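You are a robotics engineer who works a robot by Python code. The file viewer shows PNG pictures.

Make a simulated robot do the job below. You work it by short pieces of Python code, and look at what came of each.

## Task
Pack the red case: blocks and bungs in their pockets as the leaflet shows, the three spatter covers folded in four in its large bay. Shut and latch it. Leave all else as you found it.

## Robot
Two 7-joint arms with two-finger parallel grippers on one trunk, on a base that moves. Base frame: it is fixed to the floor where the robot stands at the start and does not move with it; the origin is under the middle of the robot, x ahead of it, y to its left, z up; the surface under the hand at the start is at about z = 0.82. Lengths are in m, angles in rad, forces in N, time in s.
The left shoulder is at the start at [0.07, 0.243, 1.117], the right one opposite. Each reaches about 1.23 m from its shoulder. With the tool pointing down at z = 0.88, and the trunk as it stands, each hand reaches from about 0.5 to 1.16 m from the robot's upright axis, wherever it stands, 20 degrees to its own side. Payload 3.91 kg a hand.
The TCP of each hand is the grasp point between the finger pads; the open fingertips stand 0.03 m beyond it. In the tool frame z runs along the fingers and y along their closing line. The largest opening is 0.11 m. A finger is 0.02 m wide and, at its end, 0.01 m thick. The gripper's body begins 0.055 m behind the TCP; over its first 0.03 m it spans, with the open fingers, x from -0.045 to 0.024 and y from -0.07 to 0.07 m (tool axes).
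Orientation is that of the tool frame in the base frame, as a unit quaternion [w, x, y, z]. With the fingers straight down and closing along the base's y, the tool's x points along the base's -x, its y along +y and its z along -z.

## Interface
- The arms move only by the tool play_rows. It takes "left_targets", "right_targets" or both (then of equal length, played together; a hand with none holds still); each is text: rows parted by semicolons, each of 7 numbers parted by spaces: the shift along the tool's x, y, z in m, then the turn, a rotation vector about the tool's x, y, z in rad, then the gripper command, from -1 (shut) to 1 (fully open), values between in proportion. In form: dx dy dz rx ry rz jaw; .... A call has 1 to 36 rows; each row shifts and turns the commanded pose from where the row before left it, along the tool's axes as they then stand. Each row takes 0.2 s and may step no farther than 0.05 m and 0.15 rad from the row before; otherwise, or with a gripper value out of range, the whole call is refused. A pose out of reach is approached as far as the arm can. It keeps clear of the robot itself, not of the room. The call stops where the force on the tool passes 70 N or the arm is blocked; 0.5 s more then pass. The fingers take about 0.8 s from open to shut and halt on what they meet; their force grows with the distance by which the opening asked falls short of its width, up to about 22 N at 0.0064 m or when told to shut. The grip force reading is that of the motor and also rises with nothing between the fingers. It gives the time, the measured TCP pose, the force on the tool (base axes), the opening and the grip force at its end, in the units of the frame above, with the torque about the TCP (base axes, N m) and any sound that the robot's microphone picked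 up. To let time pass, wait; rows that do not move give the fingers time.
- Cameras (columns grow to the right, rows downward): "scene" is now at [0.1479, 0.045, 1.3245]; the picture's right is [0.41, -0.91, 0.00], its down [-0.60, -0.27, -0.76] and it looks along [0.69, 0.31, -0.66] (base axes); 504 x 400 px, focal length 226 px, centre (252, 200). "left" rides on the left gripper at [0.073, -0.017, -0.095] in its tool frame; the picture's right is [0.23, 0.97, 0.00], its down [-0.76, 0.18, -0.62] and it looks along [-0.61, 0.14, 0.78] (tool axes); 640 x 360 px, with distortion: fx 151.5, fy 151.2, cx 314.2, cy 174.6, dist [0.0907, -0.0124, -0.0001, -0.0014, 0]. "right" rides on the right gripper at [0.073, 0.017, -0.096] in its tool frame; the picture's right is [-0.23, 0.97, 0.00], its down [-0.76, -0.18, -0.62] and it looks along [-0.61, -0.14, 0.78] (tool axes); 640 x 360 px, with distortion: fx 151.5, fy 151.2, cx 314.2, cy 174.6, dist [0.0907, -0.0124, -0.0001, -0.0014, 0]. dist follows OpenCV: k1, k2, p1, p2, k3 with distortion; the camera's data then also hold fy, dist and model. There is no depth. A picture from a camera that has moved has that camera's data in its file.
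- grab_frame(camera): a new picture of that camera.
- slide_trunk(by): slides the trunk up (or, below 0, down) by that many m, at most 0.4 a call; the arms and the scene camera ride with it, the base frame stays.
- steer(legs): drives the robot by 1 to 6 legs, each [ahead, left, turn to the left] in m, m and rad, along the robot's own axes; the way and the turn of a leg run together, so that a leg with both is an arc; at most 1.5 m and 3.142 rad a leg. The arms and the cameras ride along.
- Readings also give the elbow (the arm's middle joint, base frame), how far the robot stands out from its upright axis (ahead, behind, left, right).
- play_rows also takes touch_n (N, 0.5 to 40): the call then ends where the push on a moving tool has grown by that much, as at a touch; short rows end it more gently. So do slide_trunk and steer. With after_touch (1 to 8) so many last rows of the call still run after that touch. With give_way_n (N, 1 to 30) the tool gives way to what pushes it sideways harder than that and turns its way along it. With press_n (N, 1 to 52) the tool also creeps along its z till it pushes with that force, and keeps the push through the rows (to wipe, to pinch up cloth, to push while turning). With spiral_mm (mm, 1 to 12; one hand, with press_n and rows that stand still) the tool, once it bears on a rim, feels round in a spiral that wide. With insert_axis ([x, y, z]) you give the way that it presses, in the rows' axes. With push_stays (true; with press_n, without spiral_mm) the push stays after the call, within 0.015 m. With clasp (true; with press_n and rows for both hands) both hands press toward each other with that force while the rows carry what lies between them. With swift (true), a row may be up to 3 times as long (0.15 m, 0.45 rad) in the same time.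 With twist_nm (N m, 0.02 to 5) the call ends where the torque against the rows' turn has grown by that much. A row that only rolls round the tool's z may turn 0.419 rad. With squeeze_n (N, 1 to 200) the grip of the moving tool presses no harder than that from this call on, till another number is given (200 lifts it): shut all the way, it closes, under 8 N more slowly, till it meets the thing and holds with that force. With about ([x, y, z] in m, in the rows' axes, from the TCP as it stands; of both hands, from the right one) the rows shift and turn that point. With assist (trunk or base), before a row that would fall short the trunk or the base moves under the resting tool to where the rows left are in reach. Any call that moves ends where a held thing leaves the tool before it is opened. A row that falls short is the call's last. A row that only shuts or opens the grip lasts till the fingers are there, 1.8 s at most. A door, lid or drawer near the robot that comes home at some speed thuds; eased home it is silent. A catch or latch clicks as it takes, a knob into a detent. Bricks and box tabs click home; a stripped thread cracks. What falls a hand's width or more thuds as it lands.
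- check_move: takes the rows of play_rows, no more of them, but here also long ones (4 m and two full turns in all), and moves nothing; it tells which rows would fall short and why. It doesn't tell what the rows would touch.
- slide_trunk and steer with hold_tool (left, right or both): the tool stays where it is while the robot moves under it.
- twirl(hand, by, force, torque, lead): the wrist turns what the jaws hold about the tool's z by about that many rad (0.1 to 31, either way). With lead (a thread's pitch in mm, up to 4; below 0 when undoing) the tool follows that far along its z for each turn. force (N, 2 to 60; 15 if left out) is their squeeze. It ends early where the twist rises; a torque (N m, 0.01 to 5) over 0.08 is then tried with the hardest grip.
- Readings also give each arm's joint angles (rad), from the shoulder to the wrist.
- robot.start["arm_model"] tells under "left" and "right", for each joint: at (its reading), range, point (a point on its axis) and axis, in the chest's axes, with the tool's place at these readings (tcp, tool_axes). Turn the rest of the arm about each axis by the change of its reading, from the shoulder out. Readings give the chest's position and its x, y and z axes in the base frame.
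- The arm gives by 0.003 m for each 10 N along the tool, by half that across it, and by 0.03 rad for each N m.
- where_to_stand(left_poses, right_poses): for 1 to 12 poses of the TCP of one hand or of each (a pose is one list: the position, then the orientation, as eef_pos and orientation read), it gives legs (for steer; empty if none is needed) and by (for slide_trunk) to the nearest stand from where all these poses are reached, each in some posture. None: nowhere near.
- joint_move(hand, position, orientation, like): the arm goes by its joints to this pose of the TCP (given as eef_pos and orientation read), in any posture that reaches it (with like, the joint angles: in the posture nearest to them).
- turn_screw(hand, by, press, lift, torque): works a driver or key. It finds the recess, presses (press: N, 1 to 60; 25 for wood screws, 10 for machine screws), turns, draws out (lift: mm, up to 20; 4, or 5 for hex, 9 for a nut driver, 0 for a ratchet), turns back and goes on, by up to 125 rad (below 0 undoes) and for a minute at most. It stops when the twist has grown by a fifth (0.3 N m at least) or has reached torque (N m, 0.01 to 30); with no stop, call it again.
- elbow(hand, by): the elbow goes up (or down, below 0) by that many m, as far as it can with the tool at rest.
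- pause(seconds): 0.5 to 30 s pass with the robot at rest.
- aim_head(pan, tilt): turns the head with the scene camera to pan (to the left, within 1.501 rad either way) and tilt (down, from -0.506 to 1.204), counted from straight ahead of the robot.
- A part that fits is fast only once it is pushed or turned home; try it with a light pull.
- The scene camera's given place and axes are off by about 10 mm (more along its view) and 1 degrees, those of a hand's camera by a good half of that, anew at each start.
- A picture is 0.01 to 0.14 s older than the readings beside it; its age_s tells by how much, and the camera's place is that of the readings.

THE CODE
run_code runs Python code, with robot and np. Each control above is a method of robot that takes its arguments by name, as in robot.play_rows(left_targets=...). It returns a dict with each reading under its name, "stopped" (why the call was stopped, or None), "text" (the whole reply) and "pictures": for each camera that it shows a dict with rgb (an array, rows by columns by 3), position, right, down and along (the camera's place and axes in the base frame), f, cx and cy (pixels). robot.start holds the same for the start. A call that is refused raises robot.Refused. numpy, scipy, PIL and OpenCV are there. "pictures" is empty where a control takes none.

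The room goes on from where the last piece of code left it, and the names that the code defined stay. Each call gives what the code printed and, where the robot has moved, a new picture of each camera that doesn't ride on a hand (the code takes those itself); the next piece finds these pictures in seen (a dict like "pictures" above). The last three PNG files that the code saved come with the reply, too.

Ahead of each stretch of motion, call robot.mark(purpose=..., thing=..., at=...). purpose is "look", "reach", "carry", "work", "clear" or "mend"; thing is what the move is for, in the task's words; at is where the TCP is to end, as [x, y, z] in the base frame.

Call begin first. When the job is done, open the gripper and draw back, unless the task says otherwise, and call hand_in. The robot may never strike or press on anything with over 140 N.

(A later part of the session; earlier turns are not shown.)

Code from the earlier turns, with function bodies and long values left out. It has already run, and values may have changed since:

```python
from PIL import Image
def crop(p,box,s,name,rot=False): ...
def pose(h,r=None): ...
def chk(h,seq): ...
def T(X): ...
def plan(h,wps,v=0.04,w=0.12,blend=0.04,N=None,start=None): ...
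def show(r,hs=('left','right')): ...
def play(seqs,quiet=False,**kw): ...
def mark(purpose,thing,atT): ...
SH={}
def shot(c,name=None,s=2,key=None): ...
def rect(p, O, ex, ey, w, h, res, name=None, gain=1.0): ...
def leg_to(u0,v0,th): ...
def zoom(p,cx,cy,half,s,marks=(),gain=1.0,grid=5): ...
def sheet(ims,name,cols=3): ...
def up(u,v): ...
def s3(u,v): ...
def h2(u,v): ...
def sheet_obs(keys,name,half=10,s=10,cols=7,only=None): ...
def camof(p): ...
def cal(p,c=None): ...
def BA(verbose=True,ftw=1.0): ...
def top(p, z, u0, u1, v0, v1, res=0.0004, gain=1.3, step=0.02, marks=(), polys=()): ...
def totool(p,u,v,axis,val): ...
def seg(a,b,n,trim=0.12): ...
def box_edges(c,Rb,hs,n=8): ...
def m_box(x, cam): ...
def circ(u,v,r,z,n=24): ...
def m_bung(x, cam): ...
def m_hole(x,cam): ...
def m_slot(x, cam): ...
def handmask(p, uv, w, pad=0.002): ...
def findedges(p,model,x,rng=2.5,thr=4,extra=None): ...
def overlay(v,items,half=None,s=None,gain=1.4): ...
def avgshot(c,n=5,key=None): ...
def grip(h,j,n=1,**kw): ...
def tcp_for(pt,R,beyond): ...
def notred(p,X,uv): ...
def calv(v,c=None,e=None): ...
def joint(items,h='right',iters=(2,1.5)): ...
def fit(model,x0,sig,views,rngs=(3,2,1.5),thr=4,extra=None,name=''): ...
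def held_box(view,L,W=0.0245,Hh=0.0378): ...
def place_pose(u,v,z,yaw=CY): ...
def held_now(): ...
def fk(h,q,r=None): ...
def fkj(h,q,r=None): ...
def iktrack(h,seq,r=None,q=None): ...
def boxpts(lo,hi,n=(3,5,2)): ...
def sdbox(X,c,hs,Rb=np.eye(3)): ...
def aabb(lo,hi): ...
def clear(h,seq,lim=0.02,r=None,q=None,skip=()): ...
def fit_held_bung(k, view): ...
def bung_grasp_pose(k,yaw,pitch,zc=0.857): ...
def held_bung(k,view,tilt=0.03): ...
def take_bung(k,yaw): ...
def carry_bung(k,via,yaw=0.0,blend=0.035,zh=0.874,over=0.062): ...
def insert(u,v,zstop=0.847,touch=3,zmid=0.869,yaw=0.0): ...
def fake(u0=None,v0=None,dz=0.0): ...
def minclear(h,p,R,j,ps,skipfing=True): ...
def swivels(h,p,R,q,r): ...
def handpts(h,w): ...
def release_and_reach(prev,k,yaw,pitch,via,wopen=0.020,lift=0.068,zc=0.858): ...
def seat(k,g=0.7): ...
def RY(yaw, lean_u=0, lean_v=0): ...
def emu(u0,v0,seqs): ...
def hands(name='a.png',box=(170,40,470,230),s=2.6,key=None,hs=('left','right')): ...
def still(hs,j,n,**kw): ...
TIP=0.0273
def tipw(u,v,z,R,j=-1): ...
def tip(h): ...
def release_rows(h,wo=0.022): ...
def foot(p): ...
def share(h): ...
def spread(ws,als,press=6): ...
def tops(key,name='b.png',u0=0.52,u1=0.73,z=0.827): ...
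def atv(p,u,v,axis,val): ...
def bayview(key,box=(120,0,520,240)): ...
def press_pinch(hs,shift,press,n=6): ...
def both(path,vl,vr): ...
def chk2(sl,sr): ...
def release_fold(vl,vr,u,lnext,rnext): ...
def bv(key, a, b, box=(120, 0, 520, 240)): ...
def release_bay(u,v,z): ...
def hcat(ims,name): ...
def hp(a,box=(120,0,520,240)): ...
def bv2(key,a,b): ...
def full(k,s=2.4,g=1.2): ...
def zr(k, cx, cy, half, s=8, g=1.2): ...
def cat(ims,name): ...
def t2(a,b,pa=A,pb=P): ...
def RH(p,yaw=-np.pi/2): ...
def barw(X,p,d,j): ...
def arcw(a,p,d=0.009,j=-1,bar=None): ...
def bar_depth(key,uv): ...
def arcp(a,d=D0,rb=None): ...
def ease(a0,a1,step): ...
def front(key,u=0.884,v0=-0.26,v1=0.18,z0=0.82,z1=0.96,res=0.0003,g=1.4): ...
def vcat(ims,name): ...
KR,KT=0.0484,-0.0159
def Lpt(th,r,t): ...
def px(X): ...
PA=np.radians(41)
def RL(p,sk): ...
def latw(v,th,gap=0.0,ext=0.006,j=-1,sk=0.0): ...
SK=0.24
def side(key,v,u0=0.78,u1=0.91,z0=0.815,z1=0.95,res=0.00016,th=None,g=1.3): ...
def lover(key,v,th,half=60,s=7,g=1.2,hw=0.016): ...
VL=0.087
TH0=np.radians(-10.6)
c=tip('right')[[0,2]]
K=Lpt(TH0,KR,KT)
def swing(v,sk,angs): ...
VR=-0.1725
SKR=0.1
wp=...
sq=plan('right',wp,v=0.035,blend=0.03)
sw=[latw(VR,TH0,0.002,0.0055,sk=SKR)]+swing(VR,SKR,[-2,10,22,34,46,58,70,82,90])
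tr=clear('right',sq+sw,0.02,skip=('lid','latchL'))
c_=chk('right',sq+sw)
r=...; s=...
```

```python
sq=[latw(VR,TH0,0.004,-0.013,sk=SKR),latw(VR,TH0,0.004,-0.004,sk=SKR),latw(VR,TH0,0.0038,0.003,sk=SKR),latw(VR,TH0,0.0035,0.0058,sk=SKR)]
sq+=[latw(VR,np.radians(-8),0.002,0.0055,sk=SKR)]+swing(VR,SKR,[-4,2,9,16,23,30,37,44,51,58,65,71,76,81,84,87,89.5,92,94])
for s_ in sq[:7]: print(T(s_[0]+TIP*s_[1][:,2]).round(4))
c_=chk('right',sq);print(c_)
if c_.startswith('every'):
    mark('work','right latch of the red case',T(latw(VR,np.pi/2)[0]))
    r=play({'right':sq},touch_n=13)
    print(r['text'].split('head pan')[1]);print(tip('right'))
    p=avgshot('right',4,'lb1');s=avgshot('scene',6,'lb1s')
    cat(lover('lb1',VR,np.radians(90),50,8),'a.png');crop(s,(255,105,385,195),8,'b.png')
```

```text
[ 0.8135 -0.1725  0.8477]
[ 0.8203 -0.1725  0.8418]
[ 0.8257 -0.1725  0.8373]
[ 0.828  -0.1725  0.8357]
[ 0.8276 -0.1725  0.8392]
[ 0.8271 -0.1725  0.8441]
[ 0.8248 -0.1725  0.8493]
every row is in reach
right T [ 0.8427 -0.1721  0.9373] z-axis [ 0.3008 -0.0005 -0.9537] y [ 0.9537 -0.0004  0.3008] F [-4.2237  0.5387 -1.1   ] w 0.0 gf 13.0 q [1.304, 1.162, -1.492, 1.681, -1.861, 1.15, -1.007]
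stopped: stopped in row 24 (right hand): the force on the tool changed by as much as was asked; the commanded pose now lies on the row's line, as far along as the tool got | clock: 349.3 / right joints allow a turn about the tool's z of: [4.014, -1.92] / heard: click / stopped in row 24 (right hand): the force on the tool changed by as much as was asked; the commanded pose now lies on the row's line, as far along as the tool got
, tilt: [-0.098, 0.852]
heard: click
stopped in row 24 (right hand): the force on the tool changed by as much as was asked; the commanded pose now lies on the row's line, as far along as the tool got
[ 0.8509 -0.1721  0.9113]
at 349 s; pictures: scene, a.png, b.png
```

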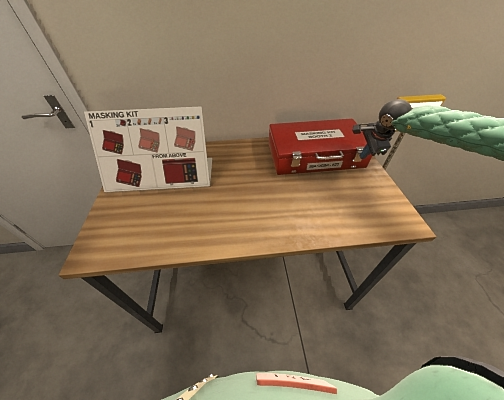

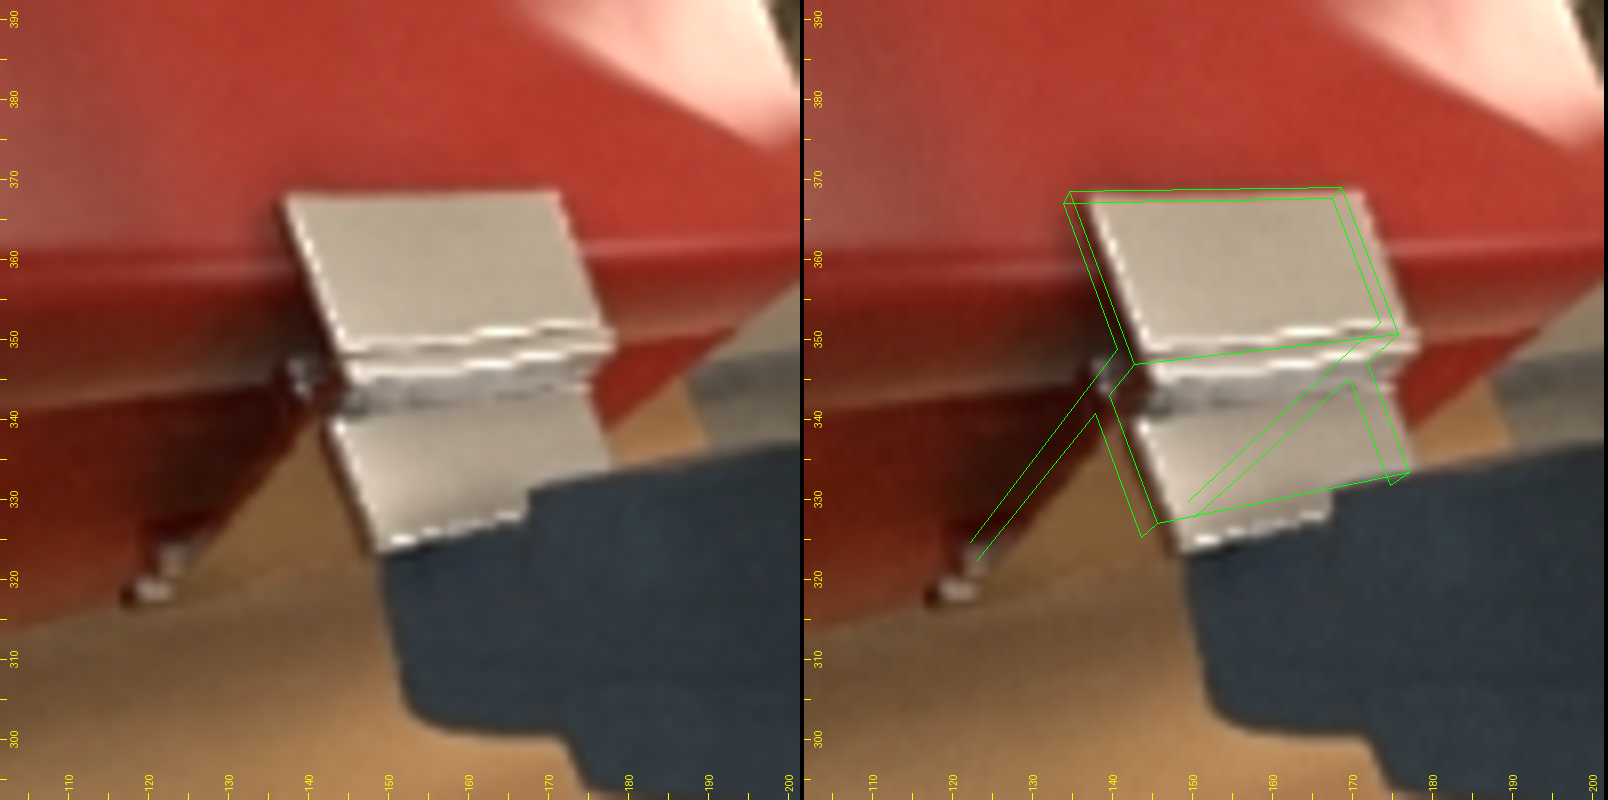

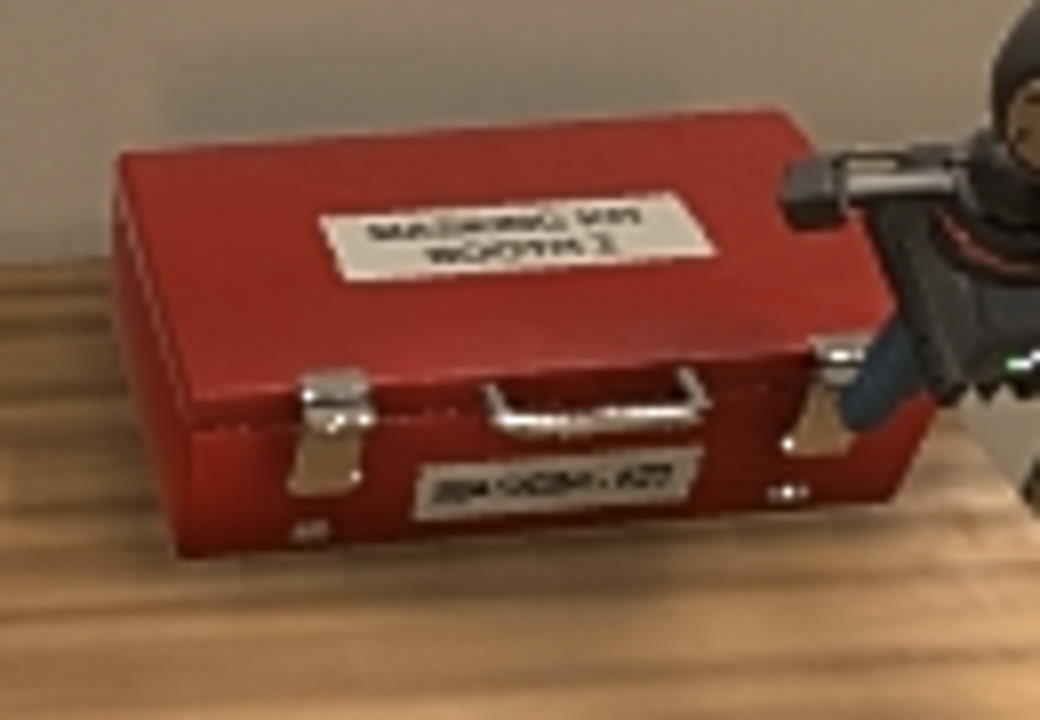

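```python
wp=[tipw(0.81,-0.173,0.925,RH(np.radians(71)),-1),tipw(0.74,-0.185,0.975,RH(np.radians(68)),0.2),tipw(0.68,-0.2,1.01,RH(np.radians(65)),1)]
sq=plan('right',wp,v=0.035,blend=0.03)
clear('right',sq,0.03,skip=('lid','latchL','latchR'));c_=chk('right',sq);print(c_)
if c_.startswith('every'):
    mark('clear','red case',T(sq[-1][0]))
    r=play({'right':sq});print(r['text'].split('head pan')[1])
    p=avgshot('right',4,'fin');s=avgshot('scene',8,'fins')
    crop(s,(255,105,385,195),8,'a.png')
    Image.fromarray(np.clip(p['rgb']*1.2,0,255).astype(np.uint8)).resize((1280,720),Image.BICUBIC).rotate(90,expand=True).save('b.png')
    cat([Image.fromarray(SH[k]['rgb']).resize((882,700),Image.BICUBIC) for k in ('scene4','fins')],'c.png')
```

```text
right 8 rows; near: {} ik err 0.0000 elbow [ 0.1436 -0.4429  1.2565] q [ 1.34  1.54 -1.45  2.12 -1.89  1.13 -0.93]
every row is in reach
right T [ 0.6684 -0.1997  1.034 ] z-axis [ 0.429  -0.0026 -0.9033] y [ 0.9033 -0.0035  0.429 ] F [ 0.1251  1.111  -0.1   ] w 0.1099 gf 0.0 q [1.292, 1.538, -1.407, 2.121, -1.906, 1.11, -0.916]
stopped: None | clock: 351.3 / right joints allow a turn about the tool's z of: [3.84, -2.094]
, tilt: [-0.098, 0.852]
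at 351 s; pictures: scene, a.png, b.png, c.png
```

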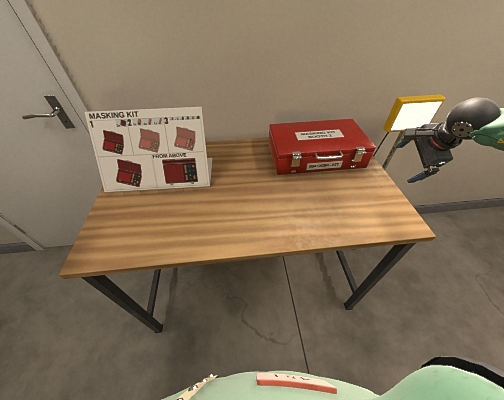

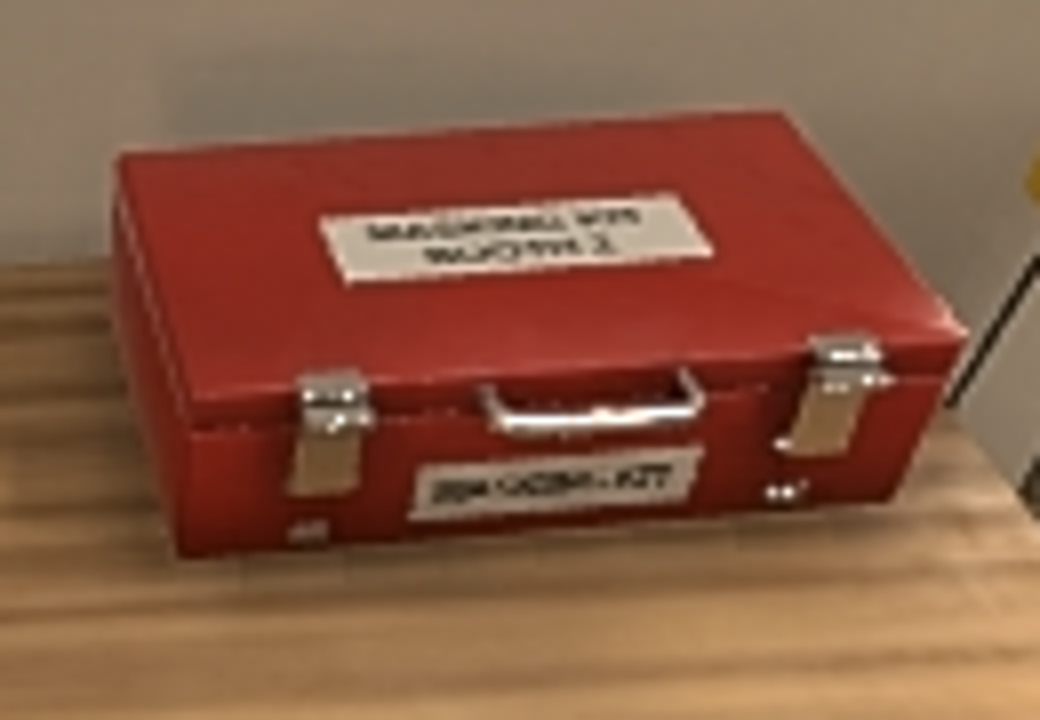

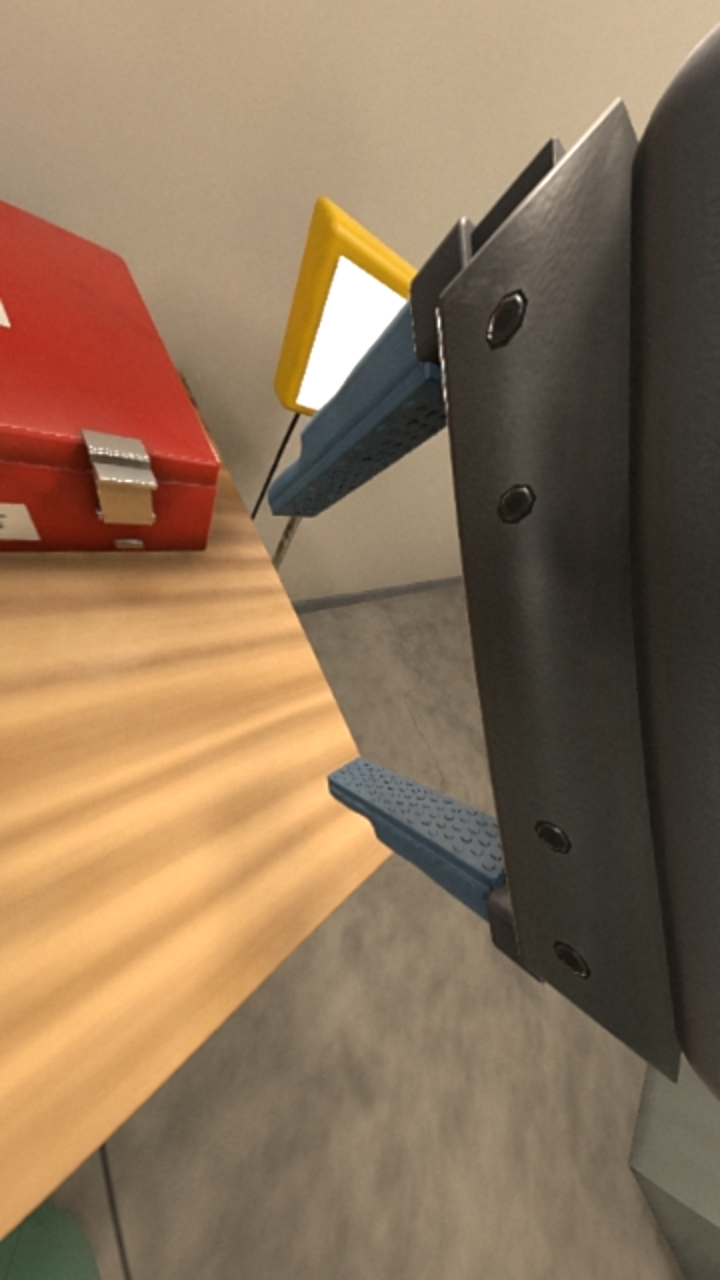

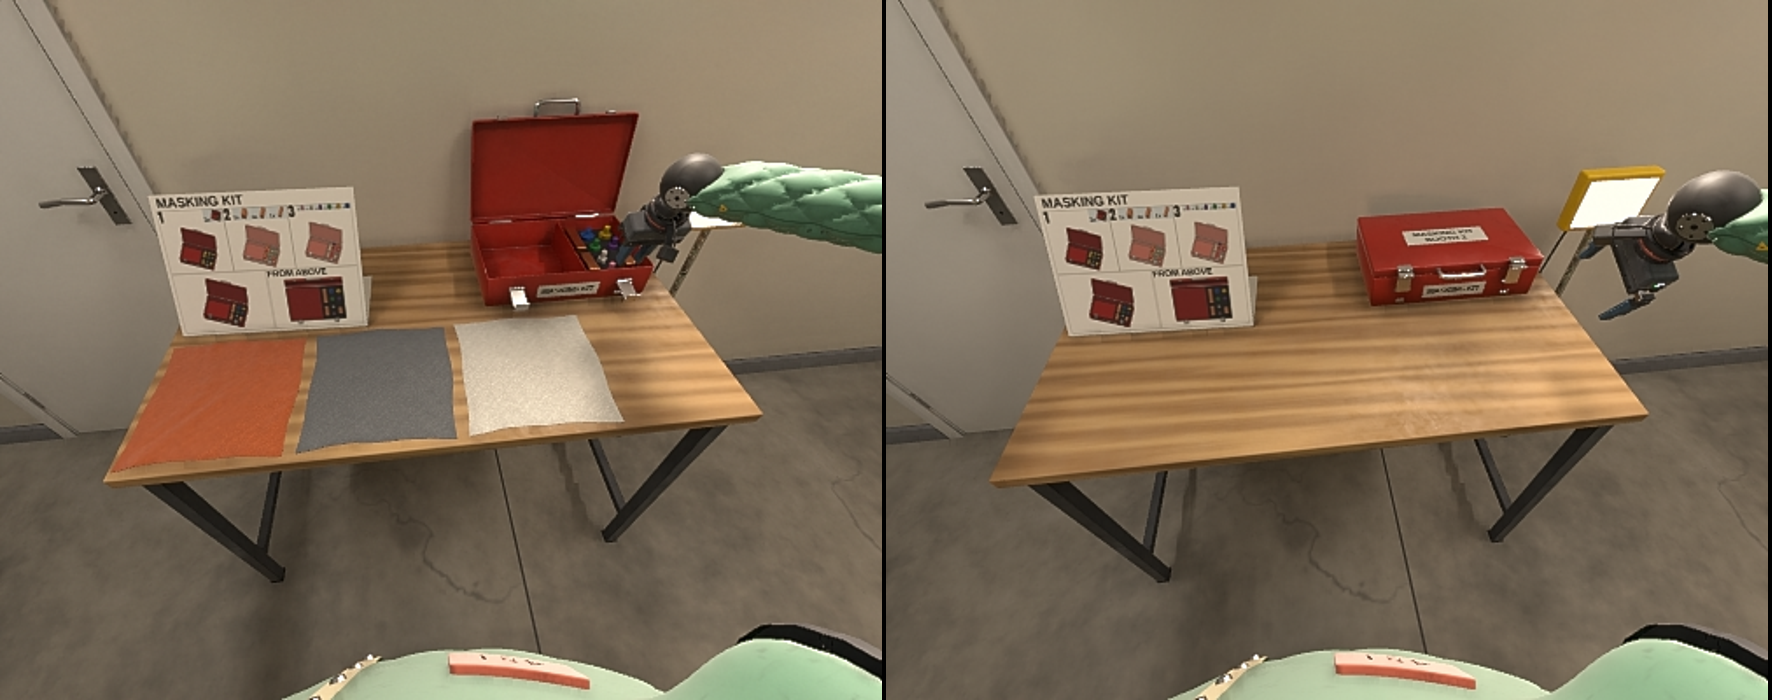

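Request:
hand_in()

```text
Handed in.
```

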